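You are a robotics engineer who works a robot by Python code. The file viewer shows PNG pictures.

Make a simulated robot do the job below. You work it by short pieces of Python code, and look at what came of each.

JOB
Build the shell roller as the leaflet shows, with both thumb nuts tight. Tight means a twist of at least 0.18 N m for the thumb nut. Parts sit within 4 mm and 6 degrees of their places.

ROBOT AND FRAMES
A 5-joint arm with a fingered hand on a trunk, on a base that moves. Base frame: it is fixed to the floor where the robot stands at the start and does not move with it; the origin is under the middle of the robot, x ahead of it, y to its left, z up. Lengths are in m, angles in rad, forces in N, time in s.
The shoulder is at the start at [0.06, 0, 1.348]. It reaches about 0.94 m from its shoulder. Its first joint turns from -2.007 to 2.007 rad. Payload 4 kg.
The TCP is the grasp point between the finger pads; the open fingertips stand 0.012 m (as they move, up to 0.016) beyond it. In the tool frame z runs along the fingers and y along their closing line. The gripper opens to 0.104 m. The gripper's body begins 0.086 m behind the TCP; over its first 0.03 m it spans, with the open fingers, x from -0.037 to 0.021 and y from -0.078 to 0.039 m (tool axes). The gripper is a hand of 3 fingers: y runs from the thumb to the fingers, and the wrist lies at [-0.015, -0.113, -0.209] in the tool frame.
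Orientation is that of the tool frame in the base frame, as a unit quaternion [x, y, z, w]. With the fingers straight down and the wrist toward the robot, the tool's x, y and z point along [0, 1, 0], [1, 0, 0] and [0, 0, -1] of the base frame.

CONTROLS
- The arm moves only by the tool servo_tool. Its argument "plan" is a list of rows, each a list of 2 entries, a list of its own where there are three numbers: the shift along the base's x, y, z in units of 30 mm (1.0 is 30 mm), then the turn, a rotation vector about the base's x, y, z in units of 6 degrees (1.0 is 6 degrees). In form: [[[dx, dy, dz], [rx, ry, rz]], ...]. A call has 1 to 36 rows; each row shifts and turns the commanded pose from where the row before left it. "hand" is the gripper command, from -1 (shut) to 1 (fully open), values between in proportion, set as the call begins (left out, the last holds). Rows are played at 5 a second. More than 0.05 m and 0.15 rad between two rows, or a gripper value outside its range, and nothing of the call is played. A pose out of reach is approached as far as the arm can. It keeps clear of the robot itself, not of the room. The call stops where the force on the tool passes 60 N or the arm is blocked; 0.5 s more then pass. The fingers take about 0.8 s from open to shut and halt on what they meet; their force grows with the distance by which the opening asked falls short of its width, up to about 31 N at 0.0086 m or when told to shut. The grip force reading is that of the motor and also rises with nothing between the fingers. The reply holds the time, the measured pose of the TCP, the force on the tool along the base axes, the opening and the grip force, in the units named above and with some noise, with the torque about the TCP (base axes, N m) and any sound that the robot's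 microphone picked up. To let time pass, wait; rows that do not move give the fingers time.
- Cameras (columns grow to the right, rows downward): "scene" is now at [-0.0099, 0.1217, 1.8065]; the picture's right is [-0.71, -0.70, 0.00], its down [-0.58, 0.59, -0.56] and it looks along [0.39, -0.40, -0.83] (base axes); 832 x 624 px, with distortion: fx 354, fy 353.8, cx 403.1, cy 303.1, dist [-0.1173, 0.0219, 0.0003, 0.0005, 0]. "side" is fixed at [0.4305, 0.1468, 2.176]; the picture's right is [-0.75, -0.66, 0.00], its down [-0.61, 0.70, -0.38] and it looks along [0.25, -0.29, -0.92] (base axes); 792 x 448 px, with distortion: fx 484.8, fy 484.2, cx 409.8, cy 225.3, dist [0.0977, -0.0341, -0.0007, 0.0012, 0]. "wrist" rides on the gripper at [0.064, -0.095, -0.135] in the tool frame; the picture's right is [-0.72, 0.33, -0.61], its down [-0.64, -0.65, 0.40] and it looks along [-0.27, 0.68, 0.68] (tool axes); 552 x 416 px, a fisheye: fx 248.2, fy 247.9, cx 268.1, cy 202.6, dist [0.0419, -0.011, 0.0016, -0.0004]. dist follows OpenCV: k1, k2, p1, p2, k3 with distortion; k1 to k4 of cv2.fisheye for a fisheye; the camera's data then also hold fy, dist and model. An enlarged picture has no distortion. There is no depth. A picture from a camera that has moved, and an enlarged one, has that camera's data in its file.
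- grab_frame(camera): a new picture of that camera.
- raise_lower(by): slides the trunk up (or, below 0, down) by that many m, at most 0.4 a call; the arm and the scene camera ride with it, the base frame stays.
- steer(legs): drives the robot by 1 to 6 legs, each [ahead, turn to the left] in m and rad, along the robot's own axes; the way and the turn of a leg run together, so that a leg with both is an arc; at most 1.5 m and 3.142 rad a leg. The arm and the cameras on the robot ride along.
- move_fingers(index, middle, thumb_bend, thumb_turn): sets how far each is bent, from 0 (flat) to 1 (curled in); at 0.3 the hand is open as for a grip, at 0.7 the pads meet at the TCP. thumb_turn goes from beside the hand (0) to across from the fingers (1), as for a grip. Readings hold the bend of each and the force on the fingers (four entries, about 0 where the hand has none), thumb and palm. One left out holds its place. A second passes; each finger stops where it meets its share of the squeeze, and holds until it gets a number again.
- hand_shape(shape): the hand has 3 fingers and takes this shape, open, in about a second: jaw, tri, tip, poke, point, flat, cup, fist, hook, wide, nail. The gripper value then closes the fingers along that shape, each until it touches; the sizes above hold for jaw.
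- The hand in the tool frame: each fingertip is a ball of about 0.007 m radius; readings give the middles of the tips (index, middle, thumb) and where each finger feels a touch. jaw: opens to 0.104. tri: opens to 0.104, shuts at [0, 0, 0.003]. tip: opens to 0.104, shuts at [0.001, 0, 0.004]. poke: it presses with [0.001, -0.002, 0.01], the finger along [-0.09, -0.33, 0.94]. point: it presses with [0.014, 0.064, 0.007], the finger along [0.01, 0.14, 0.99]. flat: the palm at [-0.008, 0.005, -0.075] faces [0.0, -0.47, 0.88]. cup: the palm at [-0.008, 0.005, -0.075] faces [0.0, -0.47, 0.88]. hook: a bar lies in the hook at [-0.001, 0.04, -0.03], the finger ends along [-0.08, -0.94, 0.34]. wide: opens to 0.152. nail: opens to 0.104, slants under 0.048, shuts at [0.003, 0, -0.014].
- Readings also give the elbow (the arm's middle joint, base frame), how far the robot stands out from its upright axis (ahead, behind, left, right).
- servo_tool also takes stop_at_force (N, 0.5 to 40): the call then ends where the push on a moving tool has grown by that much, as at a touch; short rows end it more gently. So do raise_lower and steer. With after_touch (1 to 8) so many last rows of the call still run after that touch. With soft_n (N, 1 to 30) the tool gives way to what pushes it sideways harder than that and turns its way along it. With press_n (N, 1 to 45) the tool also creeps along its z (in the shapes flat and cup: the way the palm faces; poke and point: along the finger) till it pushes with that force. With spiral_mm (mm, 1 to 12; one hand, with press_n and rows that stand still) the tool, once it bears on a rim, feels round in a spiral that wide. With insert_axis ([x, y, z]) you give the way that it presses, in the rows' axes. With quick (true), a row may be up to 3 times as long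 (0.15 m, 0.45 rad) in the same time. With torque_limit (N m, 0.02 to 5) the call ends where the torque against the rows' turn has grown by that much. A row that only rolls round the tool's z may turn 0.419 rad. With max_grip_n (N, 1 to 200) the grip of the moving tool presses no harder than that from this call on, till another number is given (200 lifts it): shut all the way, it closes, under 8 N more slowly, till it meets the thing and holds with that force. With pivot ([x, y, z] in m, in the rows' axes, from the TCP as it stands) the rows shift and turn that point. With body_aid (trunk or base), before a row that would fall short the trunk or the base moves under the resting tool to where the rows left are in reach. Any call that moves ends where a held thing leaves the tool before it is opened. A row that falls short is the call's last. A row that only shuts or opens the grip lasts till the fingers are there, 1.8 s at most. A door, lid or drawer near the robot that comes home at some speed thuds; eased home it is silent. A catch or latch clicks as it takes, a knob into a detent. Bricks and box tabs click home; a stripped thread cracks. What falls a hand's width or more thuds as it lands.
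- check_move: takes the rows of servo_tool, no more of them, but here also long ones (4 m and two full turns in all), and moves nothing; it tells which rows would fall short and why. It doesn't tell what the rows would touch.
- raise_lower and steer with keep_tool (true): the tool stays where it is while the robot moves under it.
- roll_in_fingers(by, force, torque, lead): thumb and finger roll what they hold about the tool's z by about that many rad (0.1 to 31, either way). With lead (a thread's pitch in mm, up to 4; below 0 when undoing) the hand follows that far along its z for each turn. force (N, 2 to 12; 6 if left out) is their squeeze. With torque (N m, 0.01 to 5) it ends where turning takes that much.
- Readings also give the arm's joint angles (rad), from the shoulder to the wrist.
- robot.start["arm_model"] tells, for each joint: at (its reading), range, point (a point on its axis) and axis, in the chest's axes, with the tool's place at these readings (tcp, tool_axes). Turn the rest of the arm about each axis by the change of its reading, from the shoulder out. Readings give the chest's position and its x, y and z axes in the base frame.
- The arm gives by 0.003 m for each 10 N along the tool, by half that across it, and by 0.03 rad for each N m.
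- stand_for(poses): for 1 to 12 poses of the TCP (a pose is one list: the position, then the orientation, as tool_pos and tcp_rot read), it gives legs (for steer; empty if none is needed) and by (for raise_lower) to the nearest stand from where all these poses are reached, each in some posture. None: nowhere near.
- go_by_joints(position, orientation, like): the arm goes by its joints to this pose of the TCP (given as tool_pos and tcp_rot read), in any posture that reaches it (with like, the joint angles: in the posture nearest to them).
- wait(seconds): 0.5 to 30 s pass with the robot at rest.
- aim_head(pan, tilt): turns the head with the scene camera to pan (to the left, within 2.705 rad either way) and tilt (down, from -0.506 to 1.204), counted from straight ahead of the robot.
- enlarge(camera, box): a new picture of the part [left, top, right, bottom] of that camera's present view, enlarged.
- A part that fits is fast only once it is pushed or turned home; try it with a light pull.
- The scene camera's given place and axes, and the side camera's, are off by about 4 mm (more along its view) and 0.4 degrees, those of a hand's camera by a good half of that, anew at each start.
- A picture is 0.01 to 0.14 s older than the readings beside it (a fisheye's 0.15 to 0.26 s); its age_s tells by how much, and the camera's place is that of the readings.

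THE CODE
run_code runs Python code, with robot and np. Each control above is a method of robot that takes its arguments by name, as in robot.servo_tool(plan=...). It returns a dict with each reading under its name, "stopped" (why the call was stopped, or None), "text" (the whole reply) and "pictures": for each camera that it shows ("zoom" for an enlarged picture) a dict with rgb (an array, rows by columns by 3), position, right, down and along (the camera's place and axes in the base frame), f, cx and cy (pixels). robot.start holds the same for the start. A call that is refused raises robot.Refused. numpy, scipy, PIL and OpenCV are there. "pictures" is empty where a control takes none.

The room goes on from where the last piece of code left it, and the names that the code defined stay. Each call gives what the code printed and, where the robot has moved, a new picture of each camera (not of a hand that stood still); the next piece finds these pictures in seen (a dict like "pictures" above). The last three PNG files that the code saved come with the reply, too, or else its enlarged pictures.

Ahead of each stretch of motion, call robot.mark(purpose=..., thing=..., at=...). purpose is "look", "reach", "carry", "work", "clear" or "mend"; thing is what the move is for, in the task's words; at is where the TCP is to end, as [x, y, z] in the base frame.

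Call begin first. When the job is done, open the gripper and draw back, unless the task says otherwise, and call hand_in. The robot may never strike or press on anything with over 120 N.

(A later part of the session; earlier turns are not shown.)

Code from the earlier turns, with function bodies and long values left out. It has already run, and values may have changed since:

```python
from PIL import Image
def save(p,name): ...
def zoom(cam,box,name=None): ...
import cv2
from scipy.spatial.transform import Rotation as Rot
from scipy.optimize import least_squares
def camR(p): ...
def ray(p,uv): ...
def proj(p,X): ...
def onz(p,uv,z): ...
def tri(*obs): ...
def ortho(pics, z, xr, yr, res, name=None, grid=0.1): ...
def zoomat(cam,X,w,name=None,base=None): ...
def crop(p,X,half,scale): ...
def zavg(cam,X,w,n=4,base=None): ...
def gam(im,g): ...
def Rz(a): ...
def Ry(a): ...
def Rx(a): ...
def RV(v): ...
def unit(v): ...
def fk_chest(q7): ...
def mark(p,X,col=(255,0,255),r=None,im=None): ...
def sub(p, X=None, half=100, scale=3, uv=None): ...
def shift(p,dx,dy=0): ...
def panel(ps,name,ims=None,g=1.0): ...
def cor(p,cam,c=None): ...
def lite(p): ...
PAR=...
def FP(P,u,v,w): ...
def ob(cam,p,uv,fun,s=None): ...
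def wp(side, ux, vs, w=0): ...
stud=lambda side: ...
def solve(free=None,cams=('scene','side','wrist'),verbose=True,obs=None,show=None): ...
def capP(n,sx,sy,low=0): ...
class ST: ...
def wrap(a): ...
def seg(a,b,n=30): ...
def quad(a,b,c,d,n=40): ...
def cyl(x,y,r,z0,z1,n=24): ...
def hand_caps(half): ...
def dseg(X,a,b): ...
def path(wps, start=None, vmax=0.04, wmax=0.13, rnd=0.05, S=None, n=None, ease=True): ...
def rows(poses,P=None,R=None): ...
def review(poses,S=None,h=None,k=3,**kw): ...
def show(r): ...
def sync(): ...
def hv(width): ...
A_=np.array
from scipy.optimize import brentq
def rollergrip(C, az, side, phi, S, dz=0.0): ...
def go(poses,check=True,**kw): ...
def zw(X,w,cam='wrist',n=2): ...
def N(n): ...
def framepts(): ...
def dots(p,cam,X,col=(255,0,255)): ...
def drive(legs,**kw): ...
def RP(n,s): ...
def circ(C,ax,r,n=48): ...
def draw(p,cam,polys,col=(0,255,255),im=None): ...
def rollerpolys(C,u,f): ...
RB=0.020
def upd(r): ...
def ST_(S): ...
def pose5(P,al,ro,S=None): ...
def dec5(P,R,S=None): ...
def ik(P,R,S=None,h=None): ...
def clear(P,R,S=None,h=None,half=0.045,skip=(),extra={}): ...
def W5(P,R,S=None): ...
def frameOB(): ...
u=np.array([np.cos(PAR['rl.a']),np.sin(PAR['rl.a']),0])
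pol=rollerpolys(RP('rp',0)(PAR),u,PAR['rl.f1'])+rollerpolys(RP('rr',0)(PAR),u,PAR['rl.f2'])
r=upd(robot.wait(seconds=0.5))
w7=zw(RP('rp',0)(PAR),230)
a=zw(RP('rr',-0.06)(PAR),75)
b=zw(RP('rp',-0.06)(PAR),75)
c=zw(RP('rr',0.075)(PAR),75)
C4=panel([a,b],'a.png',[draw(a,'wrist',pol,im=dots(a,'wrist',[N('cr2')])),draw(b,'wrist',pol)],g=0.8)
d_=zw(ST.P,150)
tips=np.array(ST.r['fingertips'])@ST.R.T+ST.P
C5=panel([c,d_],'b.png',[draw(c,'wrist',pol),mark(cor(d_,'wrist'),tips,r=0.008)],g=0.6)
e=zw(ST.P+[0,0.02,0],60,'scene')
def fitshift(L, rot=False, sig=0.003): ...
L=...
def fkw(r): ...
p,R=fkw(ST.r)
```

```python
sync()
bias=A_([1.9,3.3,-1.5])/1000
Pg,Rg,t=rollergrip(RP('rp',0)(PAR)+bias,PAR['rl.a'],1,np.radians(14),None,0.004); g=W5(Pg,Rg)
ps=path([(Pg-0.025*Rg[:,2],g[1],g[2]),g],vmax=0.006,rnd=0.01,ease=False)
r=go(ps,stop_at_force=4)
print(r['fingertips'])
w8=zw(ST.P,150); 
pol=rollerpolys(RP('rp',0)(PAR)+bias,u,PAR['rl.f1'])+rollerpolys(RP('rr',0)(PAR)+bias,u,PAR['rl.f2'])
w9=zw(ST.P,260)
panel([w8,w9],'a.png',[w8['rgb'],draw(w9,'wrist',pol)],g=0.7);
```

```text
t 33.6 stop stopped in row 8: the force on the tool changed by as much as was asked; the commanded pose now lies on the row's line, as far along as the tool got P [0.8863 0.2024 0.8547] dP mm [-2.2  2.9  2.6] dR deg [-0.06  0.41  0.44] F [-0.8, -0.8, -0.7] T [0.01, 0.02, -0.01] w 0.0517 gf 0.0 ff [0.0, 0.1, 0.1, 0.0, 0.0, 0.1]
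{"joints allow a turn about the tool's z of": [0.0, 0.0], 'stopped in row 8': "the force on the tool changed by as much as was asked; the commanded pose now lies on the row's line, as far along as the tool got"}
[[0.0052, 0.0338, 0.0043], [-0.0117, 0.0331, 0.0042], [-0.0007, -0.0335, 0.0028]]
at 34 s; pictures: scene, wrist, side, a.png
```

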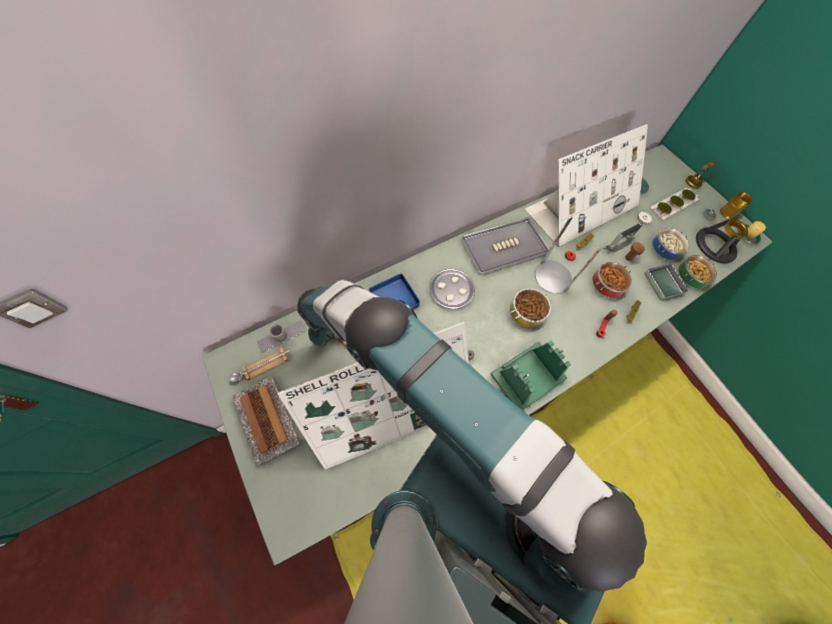

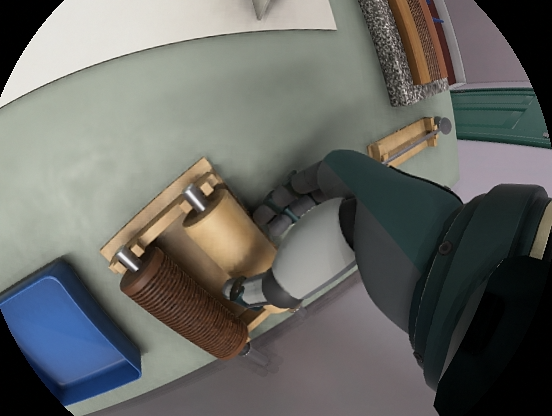

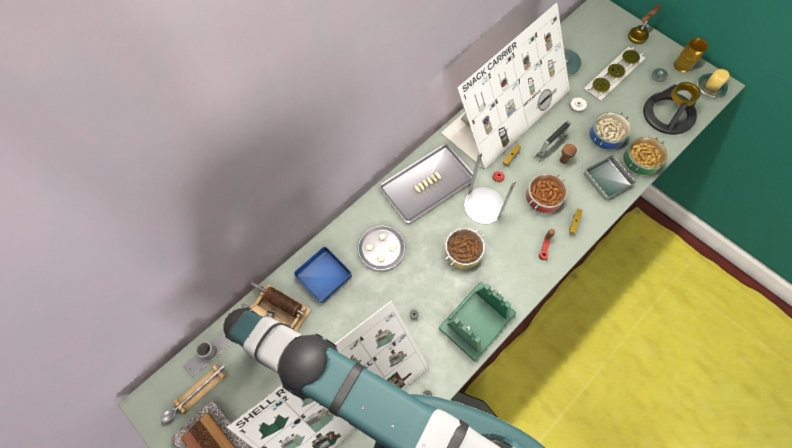

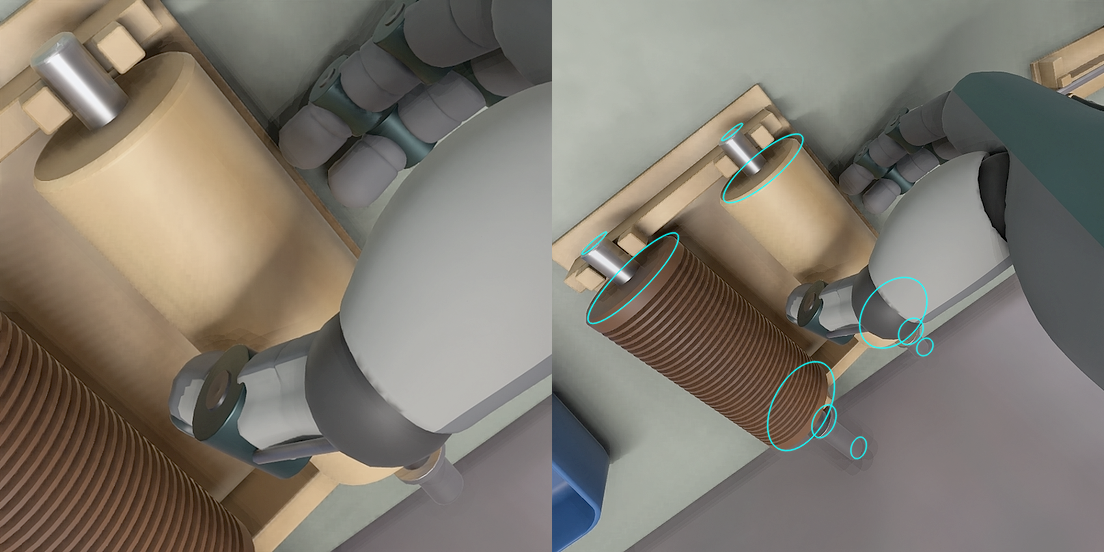

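```python
def grip(hand=-1,n=2,**kw):
    r=upd(robot.servo_tool(plan=[[[0,0,0],[0,0,0]]]*n,hand=hand,**kw)); show(r); print('tips',r['fingertips'],'bend',r['bend']); return r
r=grip(max_grip_n=18)
w8=zw(ST.P,150); w9=zw(ST.P,260)
panel([w8,w9],'a.png',[w8['rgb'],draw(w9,'wrist',pol)],g=0.7);
```

```text
t 35.7 stop None P [0.8874 0.2027 0.8562] dP mm [1.1 0.3 1.5] dR deg [-0.14 -0.17  0.28] F [-0.1, 1.0, 1.9] T [-0.03, 0.06, 0.06] w 0.0329 gf 18.4 ff [5.5, 8.0, 0.0, 0.0, 14.7, 0.0]
{'mean force': [-0.19, 0.37, 0.66], 'touch': [[0.006, 0.0179, 0.0042], [-0.0108, 0.0176, 0.0048], [0.0008, -0.021, 0.0042]], "joints allow a turn about the tool's z of": [0.0, 0.0]}
tips [[0.0057, 0.0227, 0.0022], [-0.0113, 0.0215, 0.0039], [0.0004, -0.0259, 0.0038]] bend [0.59, 0.59, 0.56, 1.0]
at 36 s; pictures: scene, wrist, side, a.png
```

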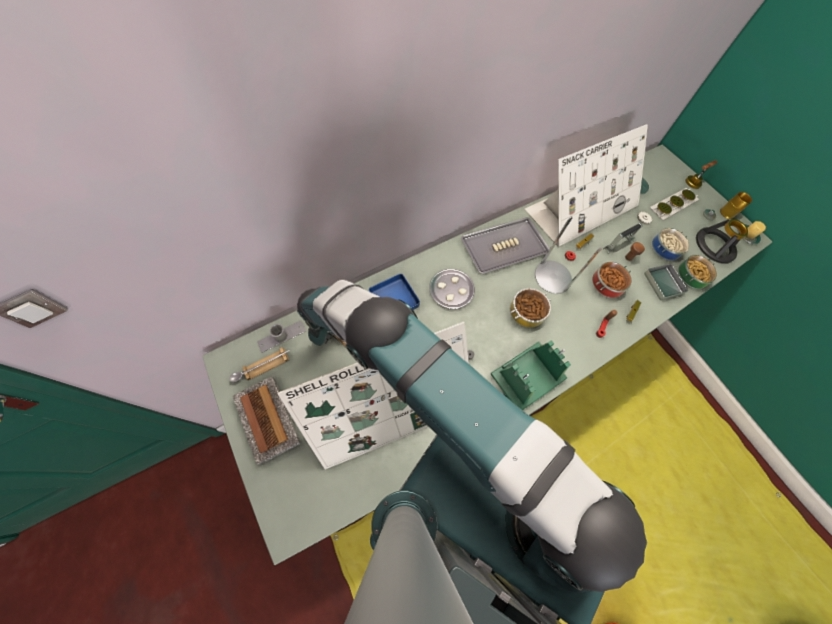

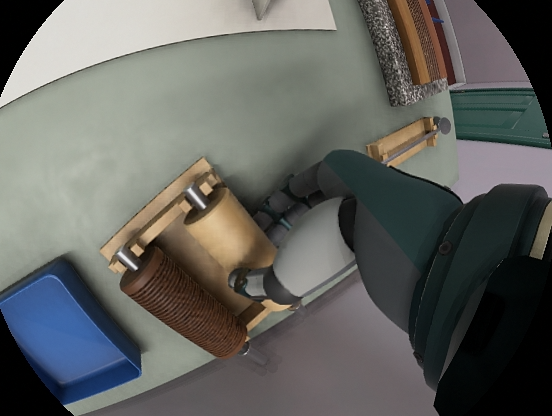

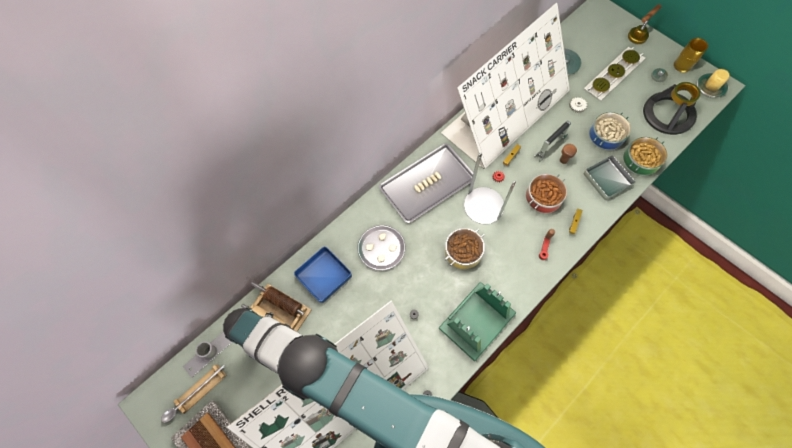

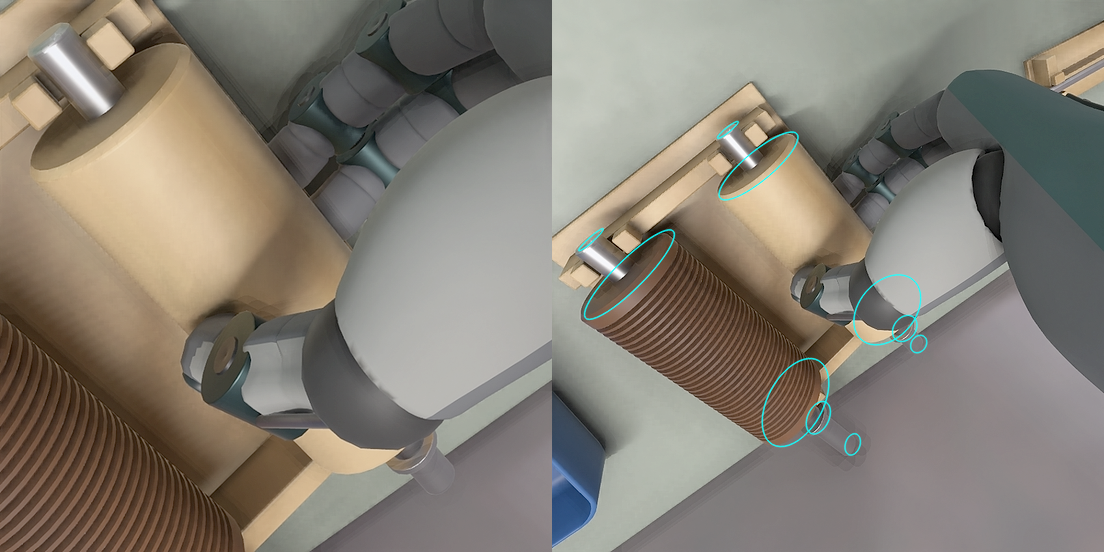

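```python
sync(); g=W5(ST.P,ST.R)
FC=FP(PAR,0.0215,0,-0.0165)
robot.mark(purpose='carry',thing='plain roller',at=FC.tolist())
ps=path([(ST.P+[0,0,0.045],g[1],g[2])],vmax=0.014)
r=go(ps); print(r['fingertips'])
w8=zw(ST.P,150); w9=zw(ST.P,260)
panel([w8,w9],'a.png',g=0.7);
```

```text
t 37.5 stop None P [0.8867 0.2016 0.9008] dP mm [-0.7 -1.1 -0.4] dR deg [-0.03  0.04 -0.26] F [0.2, -0.1, -1.9] T [0.02, 0.0, 0.01] w 0.0316 gf 18.2 ff [7.5, 8.4, 0.0, 0.1, 15.0, 0.0]
{'touch': [[0.0063, 0.0175, 0.0046], [-0.0104, 0.0178, 0.0047], [0.0008, -0.0203, 0.0042]], "joints allow a turn about the tool's z of": [0.0, 0.0]}
[[0.0069, 0.0228, 0.0043], [-0.0113, 0.0215, 0.0039], [0.0014, -0.0251, 0.0029]]
at 37 s; pictures: scene, wrist, side, a.png
```

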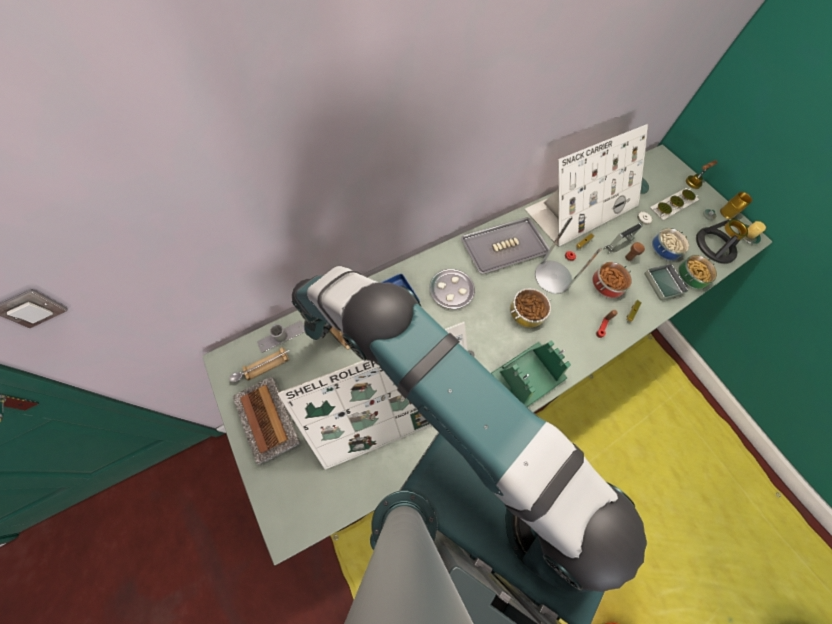

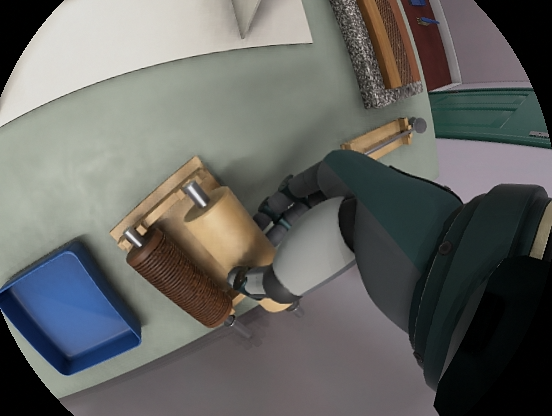

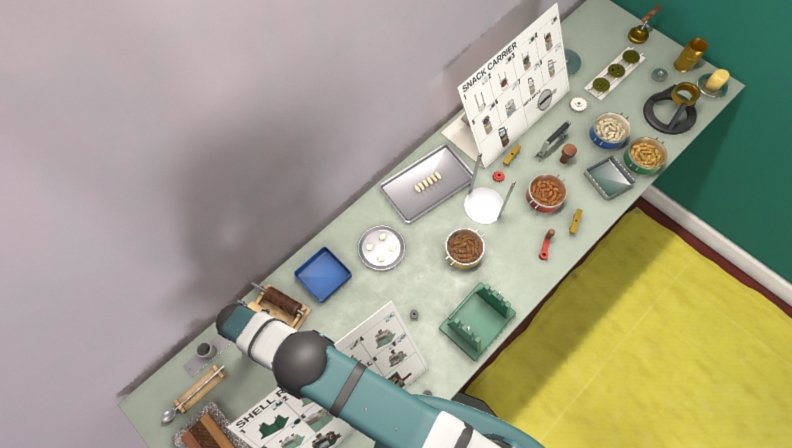

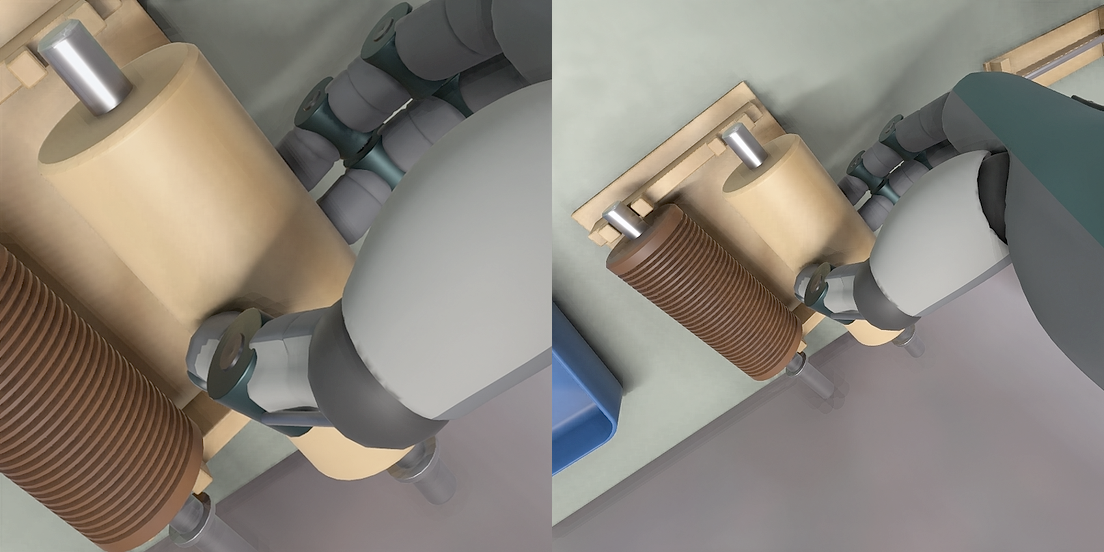

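```python
def T2W(p):  # tool pose that belongs to a wrist picture (nominal mount)
    R=camR(p).T@MR; return p['position']-R@MP,R
Wn=robot.grab_frame(camera='wrist')['pictures']['wrist']
MR=camR(Wn)@ST.R; MP=ST.R.T@(Wn['position']-ST.P); print(MP,MR)
def fitroller(L,C0,u0,sc=0.003,su=0.03,f=None):
    # L: (cam,pic,uv,s) with s the place along the axis; world frame
    e1=unit(np.cross(u0,[0,0,1.])); e2=np.cross(u0,e1)
    def un(x): return C0+x[:3],unit(u0+x[3]*e1+x[4]*e2)
    def res(x):
        C,u=un(x); return np.concatenate([(proj(cor(p,cam),C+s*u)-uv)/2.5 for cam,p,uv,s in L]+[x[:3]/sc,x[3:]/su])
    s=least_squares(res,np.zeros(5),x_scale=0.001); print('dx',(s.x*1000).round(1),'res',(s.fun[:2*len(L)]*2.5).round(0)); return un(s.x)
C,uu=fitroller([('wrist',w8,(57,31),-0.07),('wrist',w8,(415,458),0.0706),('wrist',w8,(441,492),0.087)],RP('rp',0)(PAR)+bias+[0,0,0.045],u)
Ct=ST.R.T@(C-ST.P); ut=ST.R.T@uu; print(Ct,ut)
def putaxis(Ct,ut,C,uw,R_guess,S=None):
    # tool pose that puts tool point Ct at C and tool axis ut along uw; the spin about uw is what the 5 joints allow
    v=R_guess@ut; ax=np.cross(v,uw); Rb=RV(unit(ax)*np.arctan2(np.linalg.norm(ax),v@uw))@R_guess if np.linalg.norm(ax)>1e-9 else R_guess
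    def mk(t): R=RV(uw*t)@Rb; return C-R@Ct,R
    ts=np.linspace(-0.9,0.9,91); e=[dec5(*mk(t),S)[3] for t in ts]
    c=[(abs(ts[i]),i) for i in range(90) if e[i]*e[i+1]<=0]; i=min(c)[1]
    t=brentq(lambda t:dec5(*mk(t),S)[3],ts[i],ts[i+1]); return mk(t)
UF=Rz(PAR['fa'])@A_([0,-1.,0])
Ph,Rh=putaxis(Ct,ut,FP(PAR,0.0215,0,0.028),UF,Rz(np.radians(-103))@ST.R); gh=W5(Ph,Rh); print(gh,np.degrees(np.arcsin(-Rh[2,1])))
sync(); g=W5(ST.P,ST.R)
ps=path([(A_([0.86,0.17,0.99]),g[1],g[2]),(A_([0.78,-0.1,1.04]),(g[1]+gh[1])/2,-1.45),(Ph+[0.06,0,0.07],gh[1],gh[2]),gh],rnd=[0.06,0.12,0.05],vmax=0.035)
ex={'roller':(Ct-0.07*ut,Ct+0.09*ut,0.02)}
review(ps,half=0.025,extra=ex,k=4)
```

```text
[ 0.0631 -0.0945 -0.1347] [[-0.718   0.3265 -0.6148]
 [-0.6424 -0.6508  0.4046]
 [-0.268   0.6854  0.677 ]]
dx [-0.1 -2.4  0.8 31.  -1. ] res [ 0.  0. -1. -1.  2.  0.]
[-0.0021 -0.002   0.0093] [-0.965  -0.0347  0.2599]
(array([ 0.4895, -0.1799,  0.9665]), np.float64(2.8873325101426226), np.float64(-1.016307731204089)) 29.031107176788957
23 rows; clear [(0.002, 'frame', 'roller', 22), (0.015, 'wall', 'roller', 0), (0.05, 'leaflet', 'roller', 15), (0.062, 'table', 'f1t', 0)]
 q min [-1.39  0.65  1.22 -0.17 -1.72  0.37] max [-0.32  1.28  2.25  0.45 -1.02  0.61]
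at 37 s; pictures: none, as the robot has not moved
```

```python
r=go(ps); print(r['fingertips'])
def still(t=0.5):
    r=upd(robot.wait(seconds=t)); return r
def held_roller(f): return rollerpolys(ST.P+ST.R@Ct,ST.R@ut,f)
def framepolys():
    out=[]
    for s in (1,-1):
        for a,b in (('+Xo','+Xa'),('+Xb','-Xb'),('-Xa','-Xo')):
            out.append(np.array([wp(s,a,1)(PAR),wp(s,a,-1)(PAR),wp(s,b,-1)(PAR),wp(s,b,1)(PAR),wp(s,a,1)(PAR)]))
        out.append(circ(stud(s)(PAR),[0,0,1],0.0025))
    return out
wa=zw(FP(PAR,0.015,0.06,0.015),100); wb=zw(FP(PAR,0.015,-0.06,0.015),100)
D1=panel([wa,wb],'a.png',[draw(p,'wrist',held_roller(0.087),im=draw(p,'wrist',framepolys(),(255,0,255))) for p in (wa,wb)],g=0.8)
sa=zw(FP(PAR,0.0,0,0.0),100,'scene'); Image.fromarray(draw(sa,'scene',held_roller(0.087),im=draw(sa,'scene',framepolys(),(255,0,255)))).save('b.png')
```

```text
t 43.4 stop None P [ 0.4873 -0.1793  0.9648] dP mm [-2.2  0.6 -1.7] dR deg [-0.2  -0.07 -0.08] F [-0.7, -1.1, -2.1] T [0.0, -0.02, 0.03] w 0.0309 gf 17.8 ff [8.1, 7.2, 0.0, 0.1, 14.5, 0.1]
{'touch': [[0.006, 0.0185, 0.0038], [-0.009, 0.0166, 0.0087], [0.0003, -0.0185, 0.004]], "joints allow a turn about the tool's z of": [0.0, 0.0]}
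[[0.0066, 0.022, 0.0028], [-0.0109, 0.0204, 0.0028], [0.0004, -0.0243, 0.0032]]
at 43 s; pictures: scene, wrist, side, a.png, b.png
```

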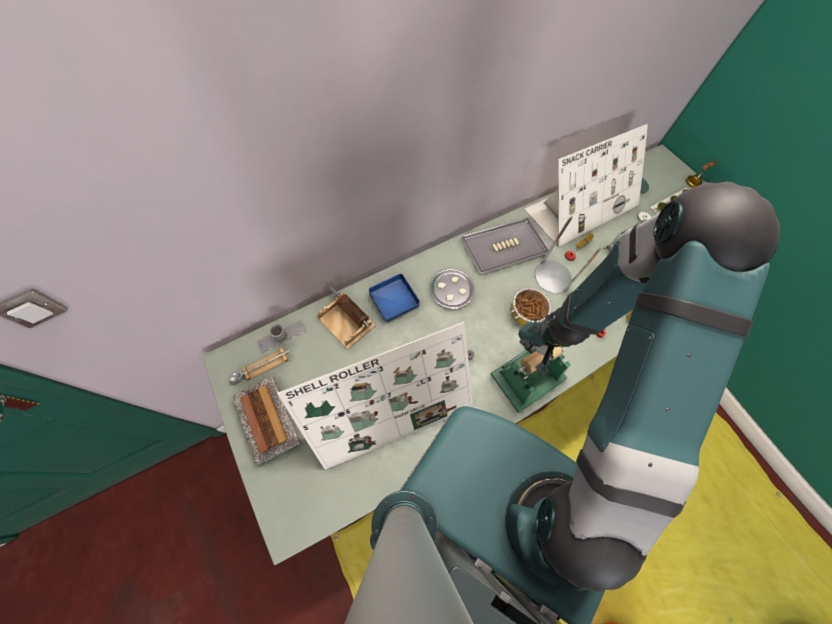

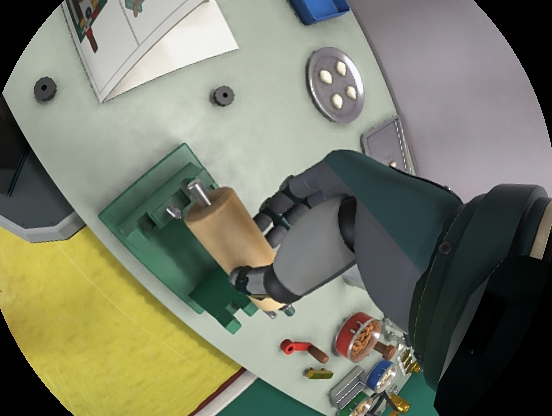

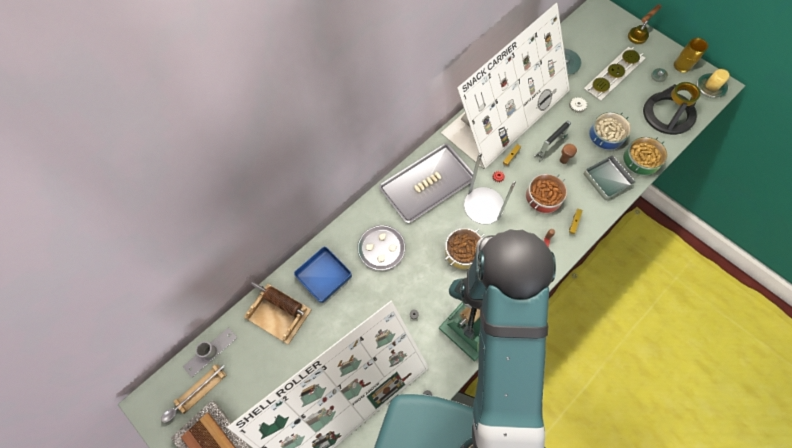

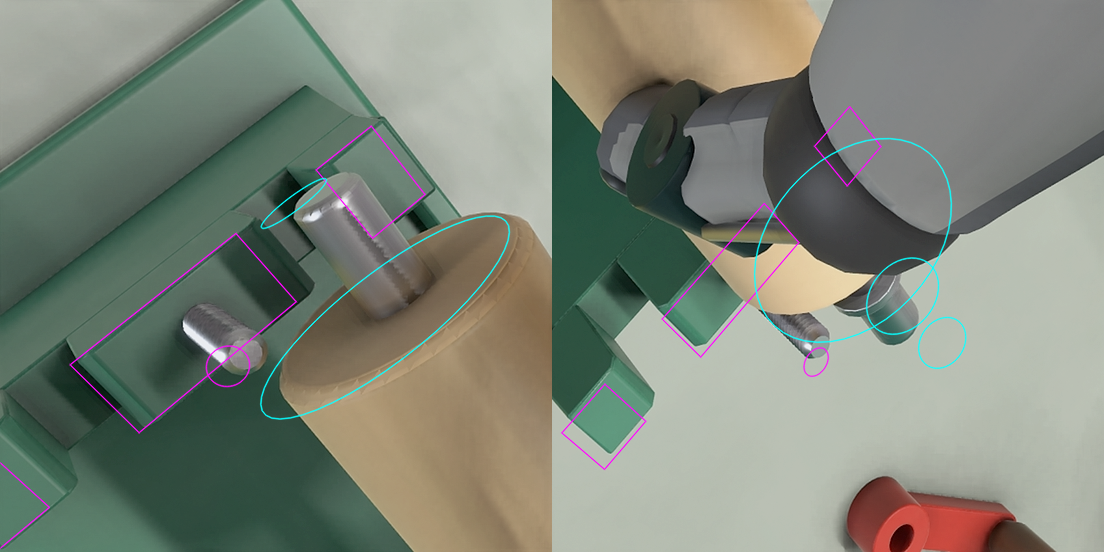

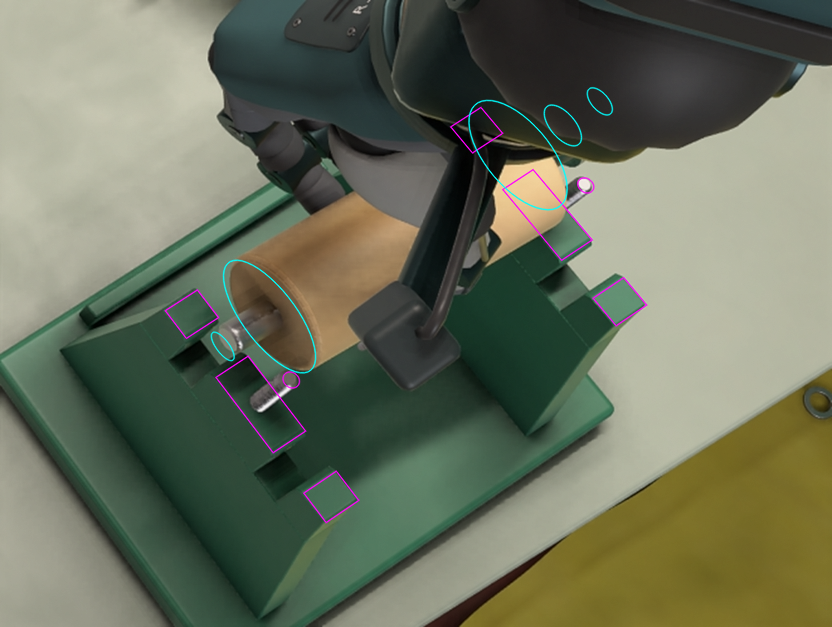

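```python
r=still(); show(r)
wa=zw(FP(PAR,0.01,0.06,0.015),100); wb=zw(FP(PAR,0.005,-0.06,0.015),100)
D1=panel([wa,wb],'a.png',g=0.8)
sa=zw(FP(PAR,0.0,0,0.0),90,'scene'); save(sa,'b.png')
```

```text
t 43.9 stop None P [ 0.4874 -0.1792  0.9648] dP mm [-2.1  0.7 -1.7] dR deg [-0.2  -0.07 -0.08] F [0.0, 0.7, -2.1] T [0.01, 0.02, -0.03] w 0.0309 gf 17.9 ff [8.1, 7.3, 0.0, 0.0, 14.4, 0.0]
{'mean force': [0.15, 0.01, -1.88], 'touch': [[0.0063, 0.0187, 0.0035], [-0.0089, 0.0177, 0.0085], [0.0007, -0.0193, 0.0038]]}
at 44 s; pictures: scene, wrist, side, a.png, b.png
```

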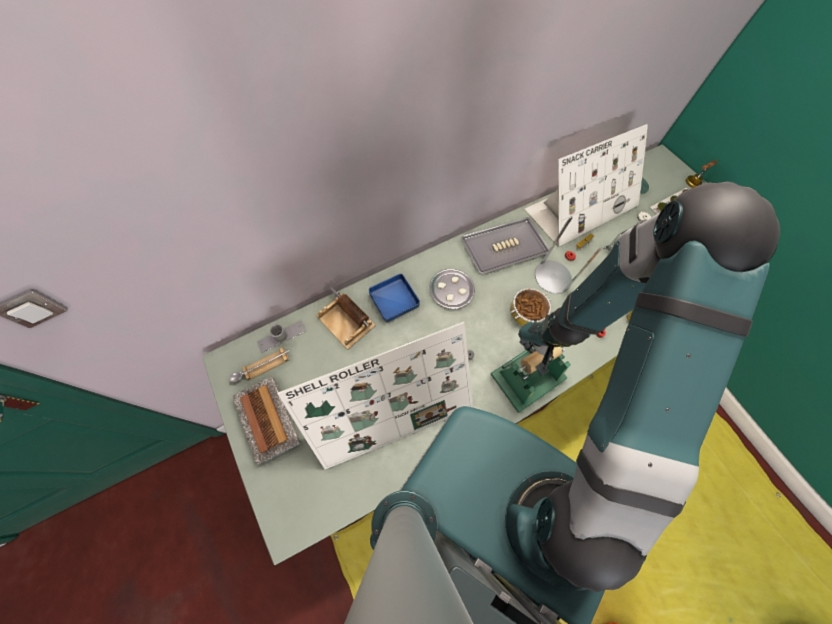

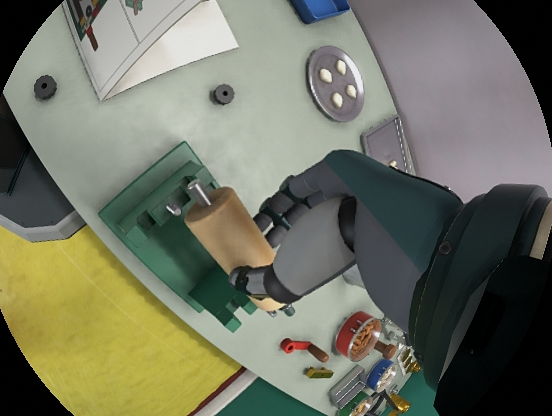

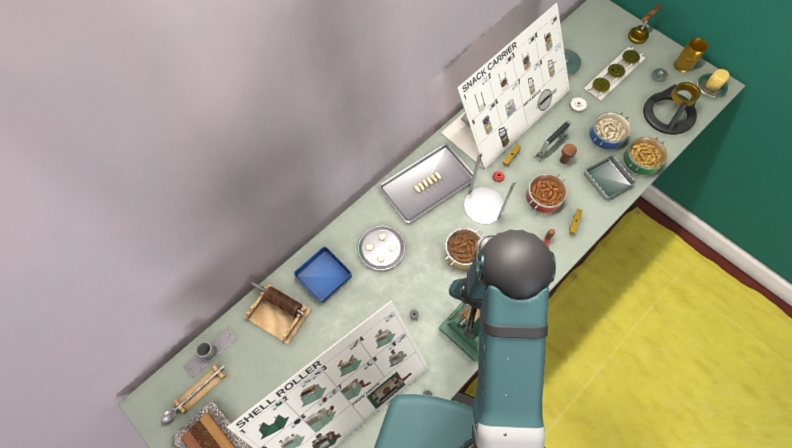

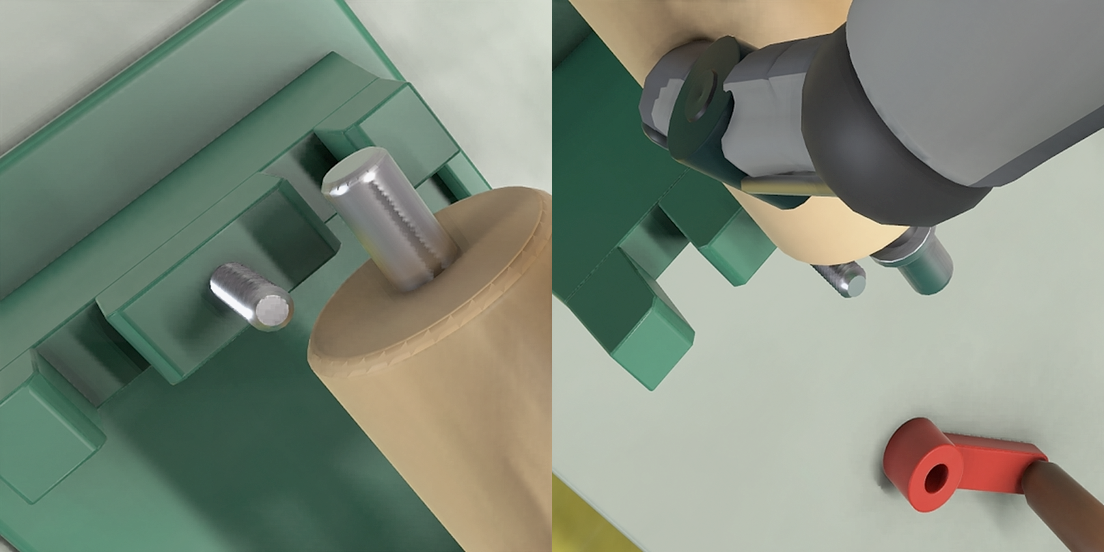

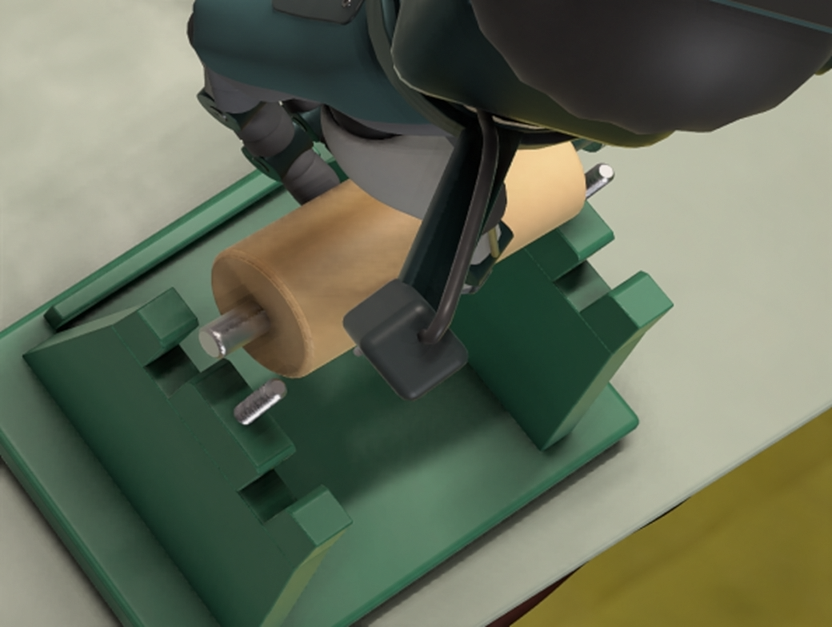

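```python
def moved(q,x):
    q=dict(q); q['position']=q['position']+x[:3]; Rr=RV(x[3:6]); q['right'],q['down'],q['along']=[Rr@q[k] for k in('right','down','along')]; return q
def relfit(fixed,objres,x0,sx,sig={'wrist':(0.003,0.005),'scene':(0.001,0.001),'side':(0.0005,0.0003)},show=True):
    # fixed: (cam,pic,uv,X); objres(x,Q)->residuals in px, Q(cam,pic) gives the refined camera
    cams=['wrist','scene','side']; n=len(x0)
    def mkQ(x): return lambda cam,p:moved(cor(p,cam),x[n+6*cams.index(cam):n+6*cams.index(cam)+6])
    def res(x):
        Q=mkQ(x); r=[(proj(Q(c,p),X)-uv)/2 for c,p,uv,X in fixed]+[np.ravel(objres(x[:n],Q))/2,(x[:n]-x0)/sx]
        for i,c in enumerate(cams): r+=[x[n+6*i:n+6*i+3]/sig[c][0],x[n+6*i+3:n+6*i+6]/sig[c][1]]
        return np.concatenate(r)
    s=least_squares(res,np.r_[x0,np.zeros(18)],x_scale=0.001,loss='soft_l1',f_scale=2)
    sd=np.sqrt(np.diag(np.linalg.pinv(s.jac.T@s.jac))); m=len(s.fun)-n-18
    if show:
        print('fixed res',(2*s.fun[:2*len(fixed)]).round(0)); print('obj res',(2*s.fun[2*len(fixed):m]).round(0))
        print('x',(s.x[:n]*1000).round(1),'sd',(sd[:n]*1000).round(1)); print('wrist cam',(s.x[n:n+6]*1000).round(1),'scene',(s.x[n+6:n+12]*1000).round(1))
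    return s.x[:n],s.x[n:n+6],mkQ(s.x)
def silres(q,uv,C,u,r):
    d=ray(q,uv); nn=unit(np.cross(d,u)); return (abs((C-q['position'])@nn)-r)*q['f']/abs((C-q['position'])@camR(q)[2])
FR=Rz(PAR['fa'])
def rollerstate(x): return FP(PAR,*x[:3]),FR@unit([x[3],-1,x[4]])
def rollerres(pts,sils):
    def f(x,Q):
        C,u=rollerstate(x)
        return np.r_[np.concatenate([proj(Q(c,p),C+s*u)-uv for c,p,uv,s in pts]),[silres(Q(c,p),uv,C,u,RB) for c,p,uv in sils]]
    return f
fixed=[('wrist',D1[0],(272,310),stud(1)(PAR)),('wrist',D1[0],(410,83),wp(1,'+Xo',1)(PAR)),('wrist',D1[0],(460,150),wp(1,'+Xo',-1)(PAR)),('wrist',D1[0],(30,503),wp(1,'-Xo',-1)(PAR)),
 ('wrist',D1[0],(184,375),wp(1,'-Xb',-1)(PAR)),('wrist',D1[1],(854,286),stud(-1)(PAR)),('wrist',D1[1],(611,355),wp(-1,'-Xo',1)(PAR)),('wrist',D1[1],(652,391),wp(-1,'-Xo',-1)(PAR)),('wrist',D1[1],(936,479),N('ck')),
 ('scene',sa,(278,389),stud(1)(PAR)),('scene',sa,(606,173),stud(-1)(PAR)),('scene',sa,(673,304),wp(-1,'-Xo',-1)(PAR)),('scene',sa,(353,521),wp(1,'-Xo',-1)(PAR))]
pts=[('wrist',D1[0],(352,170),-0.07),('wrist',D1[1],(903,246),0.0706),('scene',sa,(210,341),-0.07)]
sils=[('wrist',D1[0],(330,392)),('wrist',D1[0],(463,550)),('wrist',D1[1],(572,2)),('wrist',D1[1],(640,82)),('wrist',D1[1],(772,240)),('scene',sa,(240,242)),('scene',sa,(345,182)),('scene',sa,(350,349)),('scene',sa,(570,221))]
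x,wc,Q=relfit(fixed,rollerres(pts,sils),A_([0.0215,0,0.028,0,0]),A_([.01,.01,.01,.1,.1]))
C,uu=rollerstate(x); pol=rollerpolys(C,uu,0.087)
def drawq(q,polys,col=(0,255,255),im=None):
    im=q['rgb'].copy() if im is None else im
    for X in polys:
        uv=np.atleast_2d(proj(q,X))
        if np.abs(uv).max()<20000: cv2.polylines(im,[(uv*16).round().astype(np.int32)],False,col,1,cv2.LINE_AA,4)
    return im
panel([wa,wb],'a.png',[drawq(Q('wrist',p),pol,im=drawq(Q('wrist',p),framepolys(),(255,0,255))) for p in (wa,wb)],g=0.8)
Image.fromarray(drawq(Q('scene',sa),pol,im=drawq(Q('scene',sa),framepolys(),(255,0,255)))).save('b.png')
```

```text
fixed res [-1. -1. -1. -1.  0. -0.  1. -0. -1.  2.  2.  0. -0. -0. -1. -0. -1. -0.  0. -1. -0. -1.  1.  1.  0.  1.]
obj res [ 1.  0.  4. -4. -1.  3.  2.  0. -2. -3. -4. -1. -0. -0. -0.]
x [ 16.6  -2.9  22.8 -48.3 -31. ] sd [ 0.2  0.6  1.4  4.1 13.4]
wrist cam [-3.6 -1.2  2.8  2.8  2.1  2.6] scene [-0.1  0.1  0.2 -0.   0.2  0. ]
at 44 s; pictures: a.png, b.png
```

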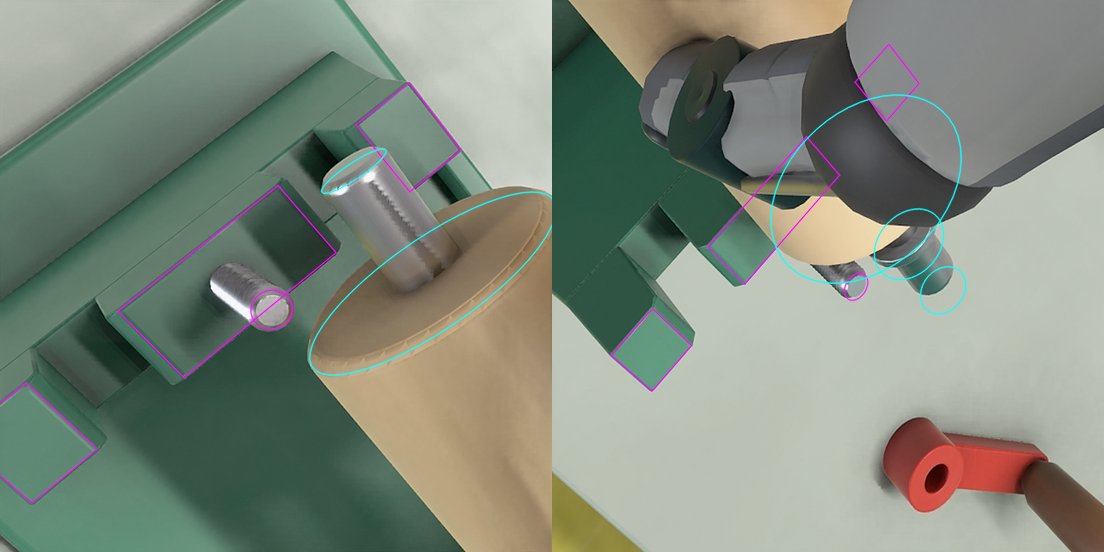

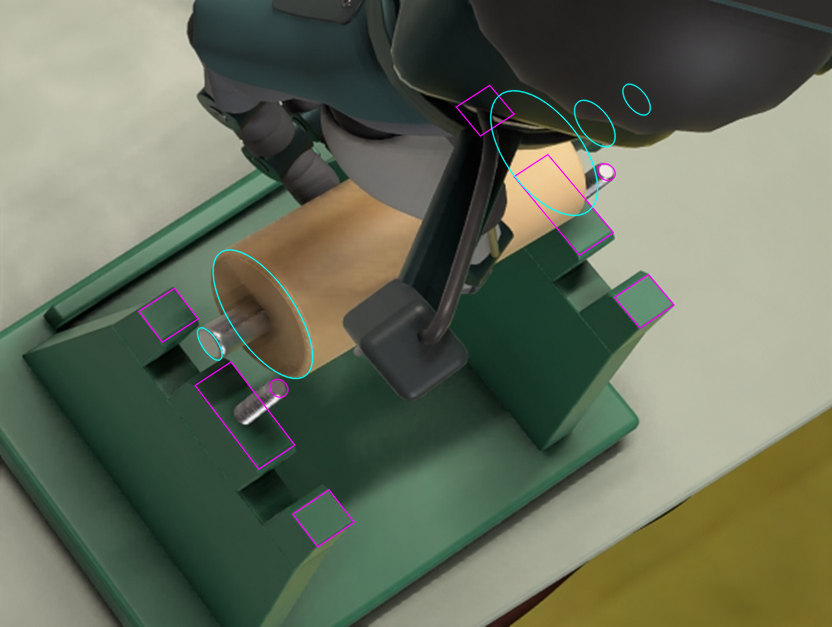

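```python
def cirres(q,uv,C,ax,r):
    P=proj(q,circ(C,ax,r,72)); a=P[:-1]; d=P[1:]-a; uv=np.array(uv,float)
    t=np.clip(((uv-a)*d).sum(1)/(d*d).sum(1),0,1); e=uv-a-t[:,None]*d; n=np.linalg.norm(e,axis=1); i=n.argmin()
    return n[i]*np.sign(d[i,0]*e[i,1]-d[i,1]*e[i,0])
def rollerres(pts,sils,cirs=()):
    def f(x,Q):
        C,u=rollerstate(x)
        return np.r_[np.concatenate([proj(Q(c,p),C+s*u)-uv for c,p,uv,s in pts]),[silres(Q(c,p),uv,C,u,RB) for c,p,uv in sils],[cirres(Q(c,p),uv,C+s*u,u,r) for c,p,uv,s,r in cirs]]
    return f
cirs=[('wrist',D1[1],uv,0.0503,0.0198) for uv in [(800,261),(830,265),(865,257),(890,243)]]+[('scene',sa,uv,0.0503,0.0198) for uv in [(585,190),(578,160)]]
x,wc,Q=relfit(fixed,rollerres(pts,sils,cirs),A_([0.0215,0,0.028,0,0]),A_([.01,.01,.01,.1,.1]))
C,uu=rollerstate(x); pol=rollerpolys(C,uu,0.087)
panel([wa,wb],'a.png',[drawq(Q('wrist',p),pol,im=drawq(Q('wrist',p),framepolys(),(255,0,255))) for p in (wa,wb)],g=0.8)
Image.fromarray(drawq(Q('scene',sa),pol,im=drawq(Q('scene',sa),framepolys(),(255,0,255)))).save('b.png')
```

```text
fixed res [-1. -1. -1. -1.  0. -1.  1. -0. -0.  2.  2.  0. -0. -0. -0. -0. -1. -0.  0. -1. -1. -1.  0.  1.  0.  1.]
obj res [ -1.   1.  -2. -16.  -2.   4.   2.   2.  -0.  -1.  -1.  -1.  -1.   0.   2.   1.   1.   1.   1.   2.   2.]
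x [ 17.1  -3.   20.2 -41.8 -43.3] sd [ 0.2  0.6  1.2  3.8 14.6]
wrist cam [-3.6 -1.2  2.8  2.9  2.5  2.6] scene [-0.1  0.2  0.4 -0.2  0.1 -0. ]
at 44 s; pictures: a.png, b.png
```

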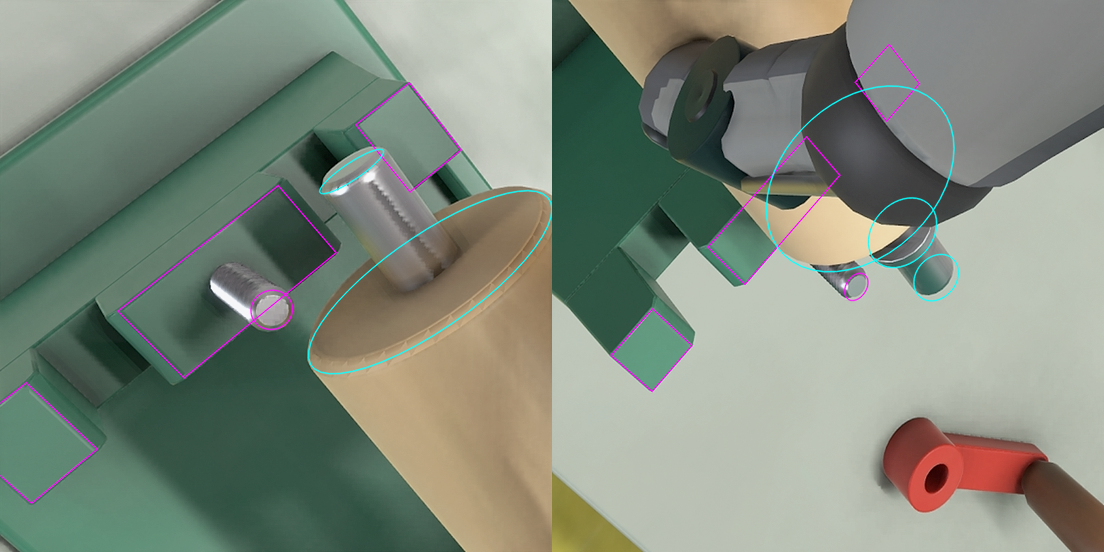

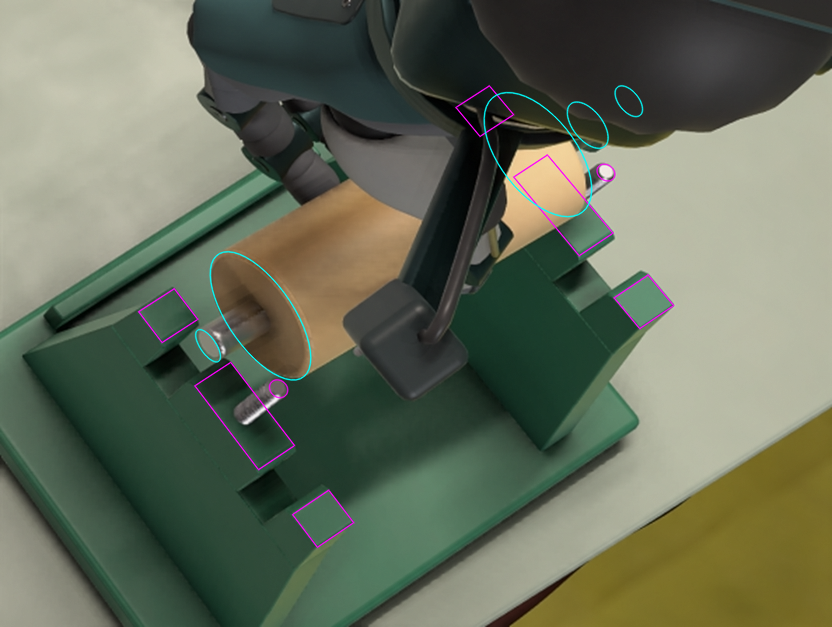

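```python
HB=0.0508
def truepose(wc):
    c=ST.P+ST.R@MP; Rr=RV(wc[3:]); return c+wc[:3]+Rr@(ST.P-c),Rr@ST.R
def setbias(wc):
    Pt,Rt=truepose(wc); ST.bR=ST.R@Rt.T; ST.bt=ST.P-ST.bR@Pt; return Pt,Rt
def rd(X): return ST.bR@np.array(X)+ST.bt   # true world -> reading frame
Pt,Rt=setbias(wc); Ct=Rt.T@(C-Pt); ut=Rt.T@uu; print(Ct,ut)
sync()
P1,R1=putaxis(Ct,ut,rd(FP(PAR,0.0215,-0.0007,0.020)),ST.bR@UF,ST.R)
P2,R2=putaxis(Ct,ut,rd(FP(PAR,0.0215,-0.0007,0.008)),ST.bR@UF,ST.R)
print(P1-ST.P,np.degrees(Rot.from_matrix(R1@ST.R.T).as_rotvec()))
ps=path([W5(P1,R1),W5(P2,R2)],vmax=0.005,wmax=0.025,rnd=0.003,ease=False)
ps+=[ps[-1]]
r=go(ps,stop_at_force=5)
wa=zw(FP(PAR,0.01,0.06,0.005),100); wb=zw(FP(PAR,0.01,-0.06,0.005),100)
D1=panel([wa,wb],'a.png',g=0.8)
sa=zw(FP(PAR,0.0,0,0.0),90,'scene'); save(sa,'b.png')
```

```text
[-0.0032  0.0033  0.0167] [-0.9473 -0.0508  0.3163]
[ 0.0038  0.003  -0.0004] [-2.5917 -1.7386  2.351 ]
t 45.4 stop None P [ 0.4944 -0.1758  0.9536] dP mm [3.2 0.4 1.2] dR deg [ 0.14 -0.12  0.04] F [-0.6, -4.1, 0.1] T [0.04, -0.01, 0.03] w 0.031 gf 18.4 ff [7.2, 7.0, 0.0, 0.1, 14.8, 0.0]
{'touch': [[0.006, 0.0176, 0.0044], [-0.0076, 0.0169, 0.0084], [-0.0007, -0.0198, 0.0045]], "joints allow a turn about the tool's z of": [0.0, 0.0]}
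at 45 s; pictures: scene, wrist, side, a.png, b.png
```

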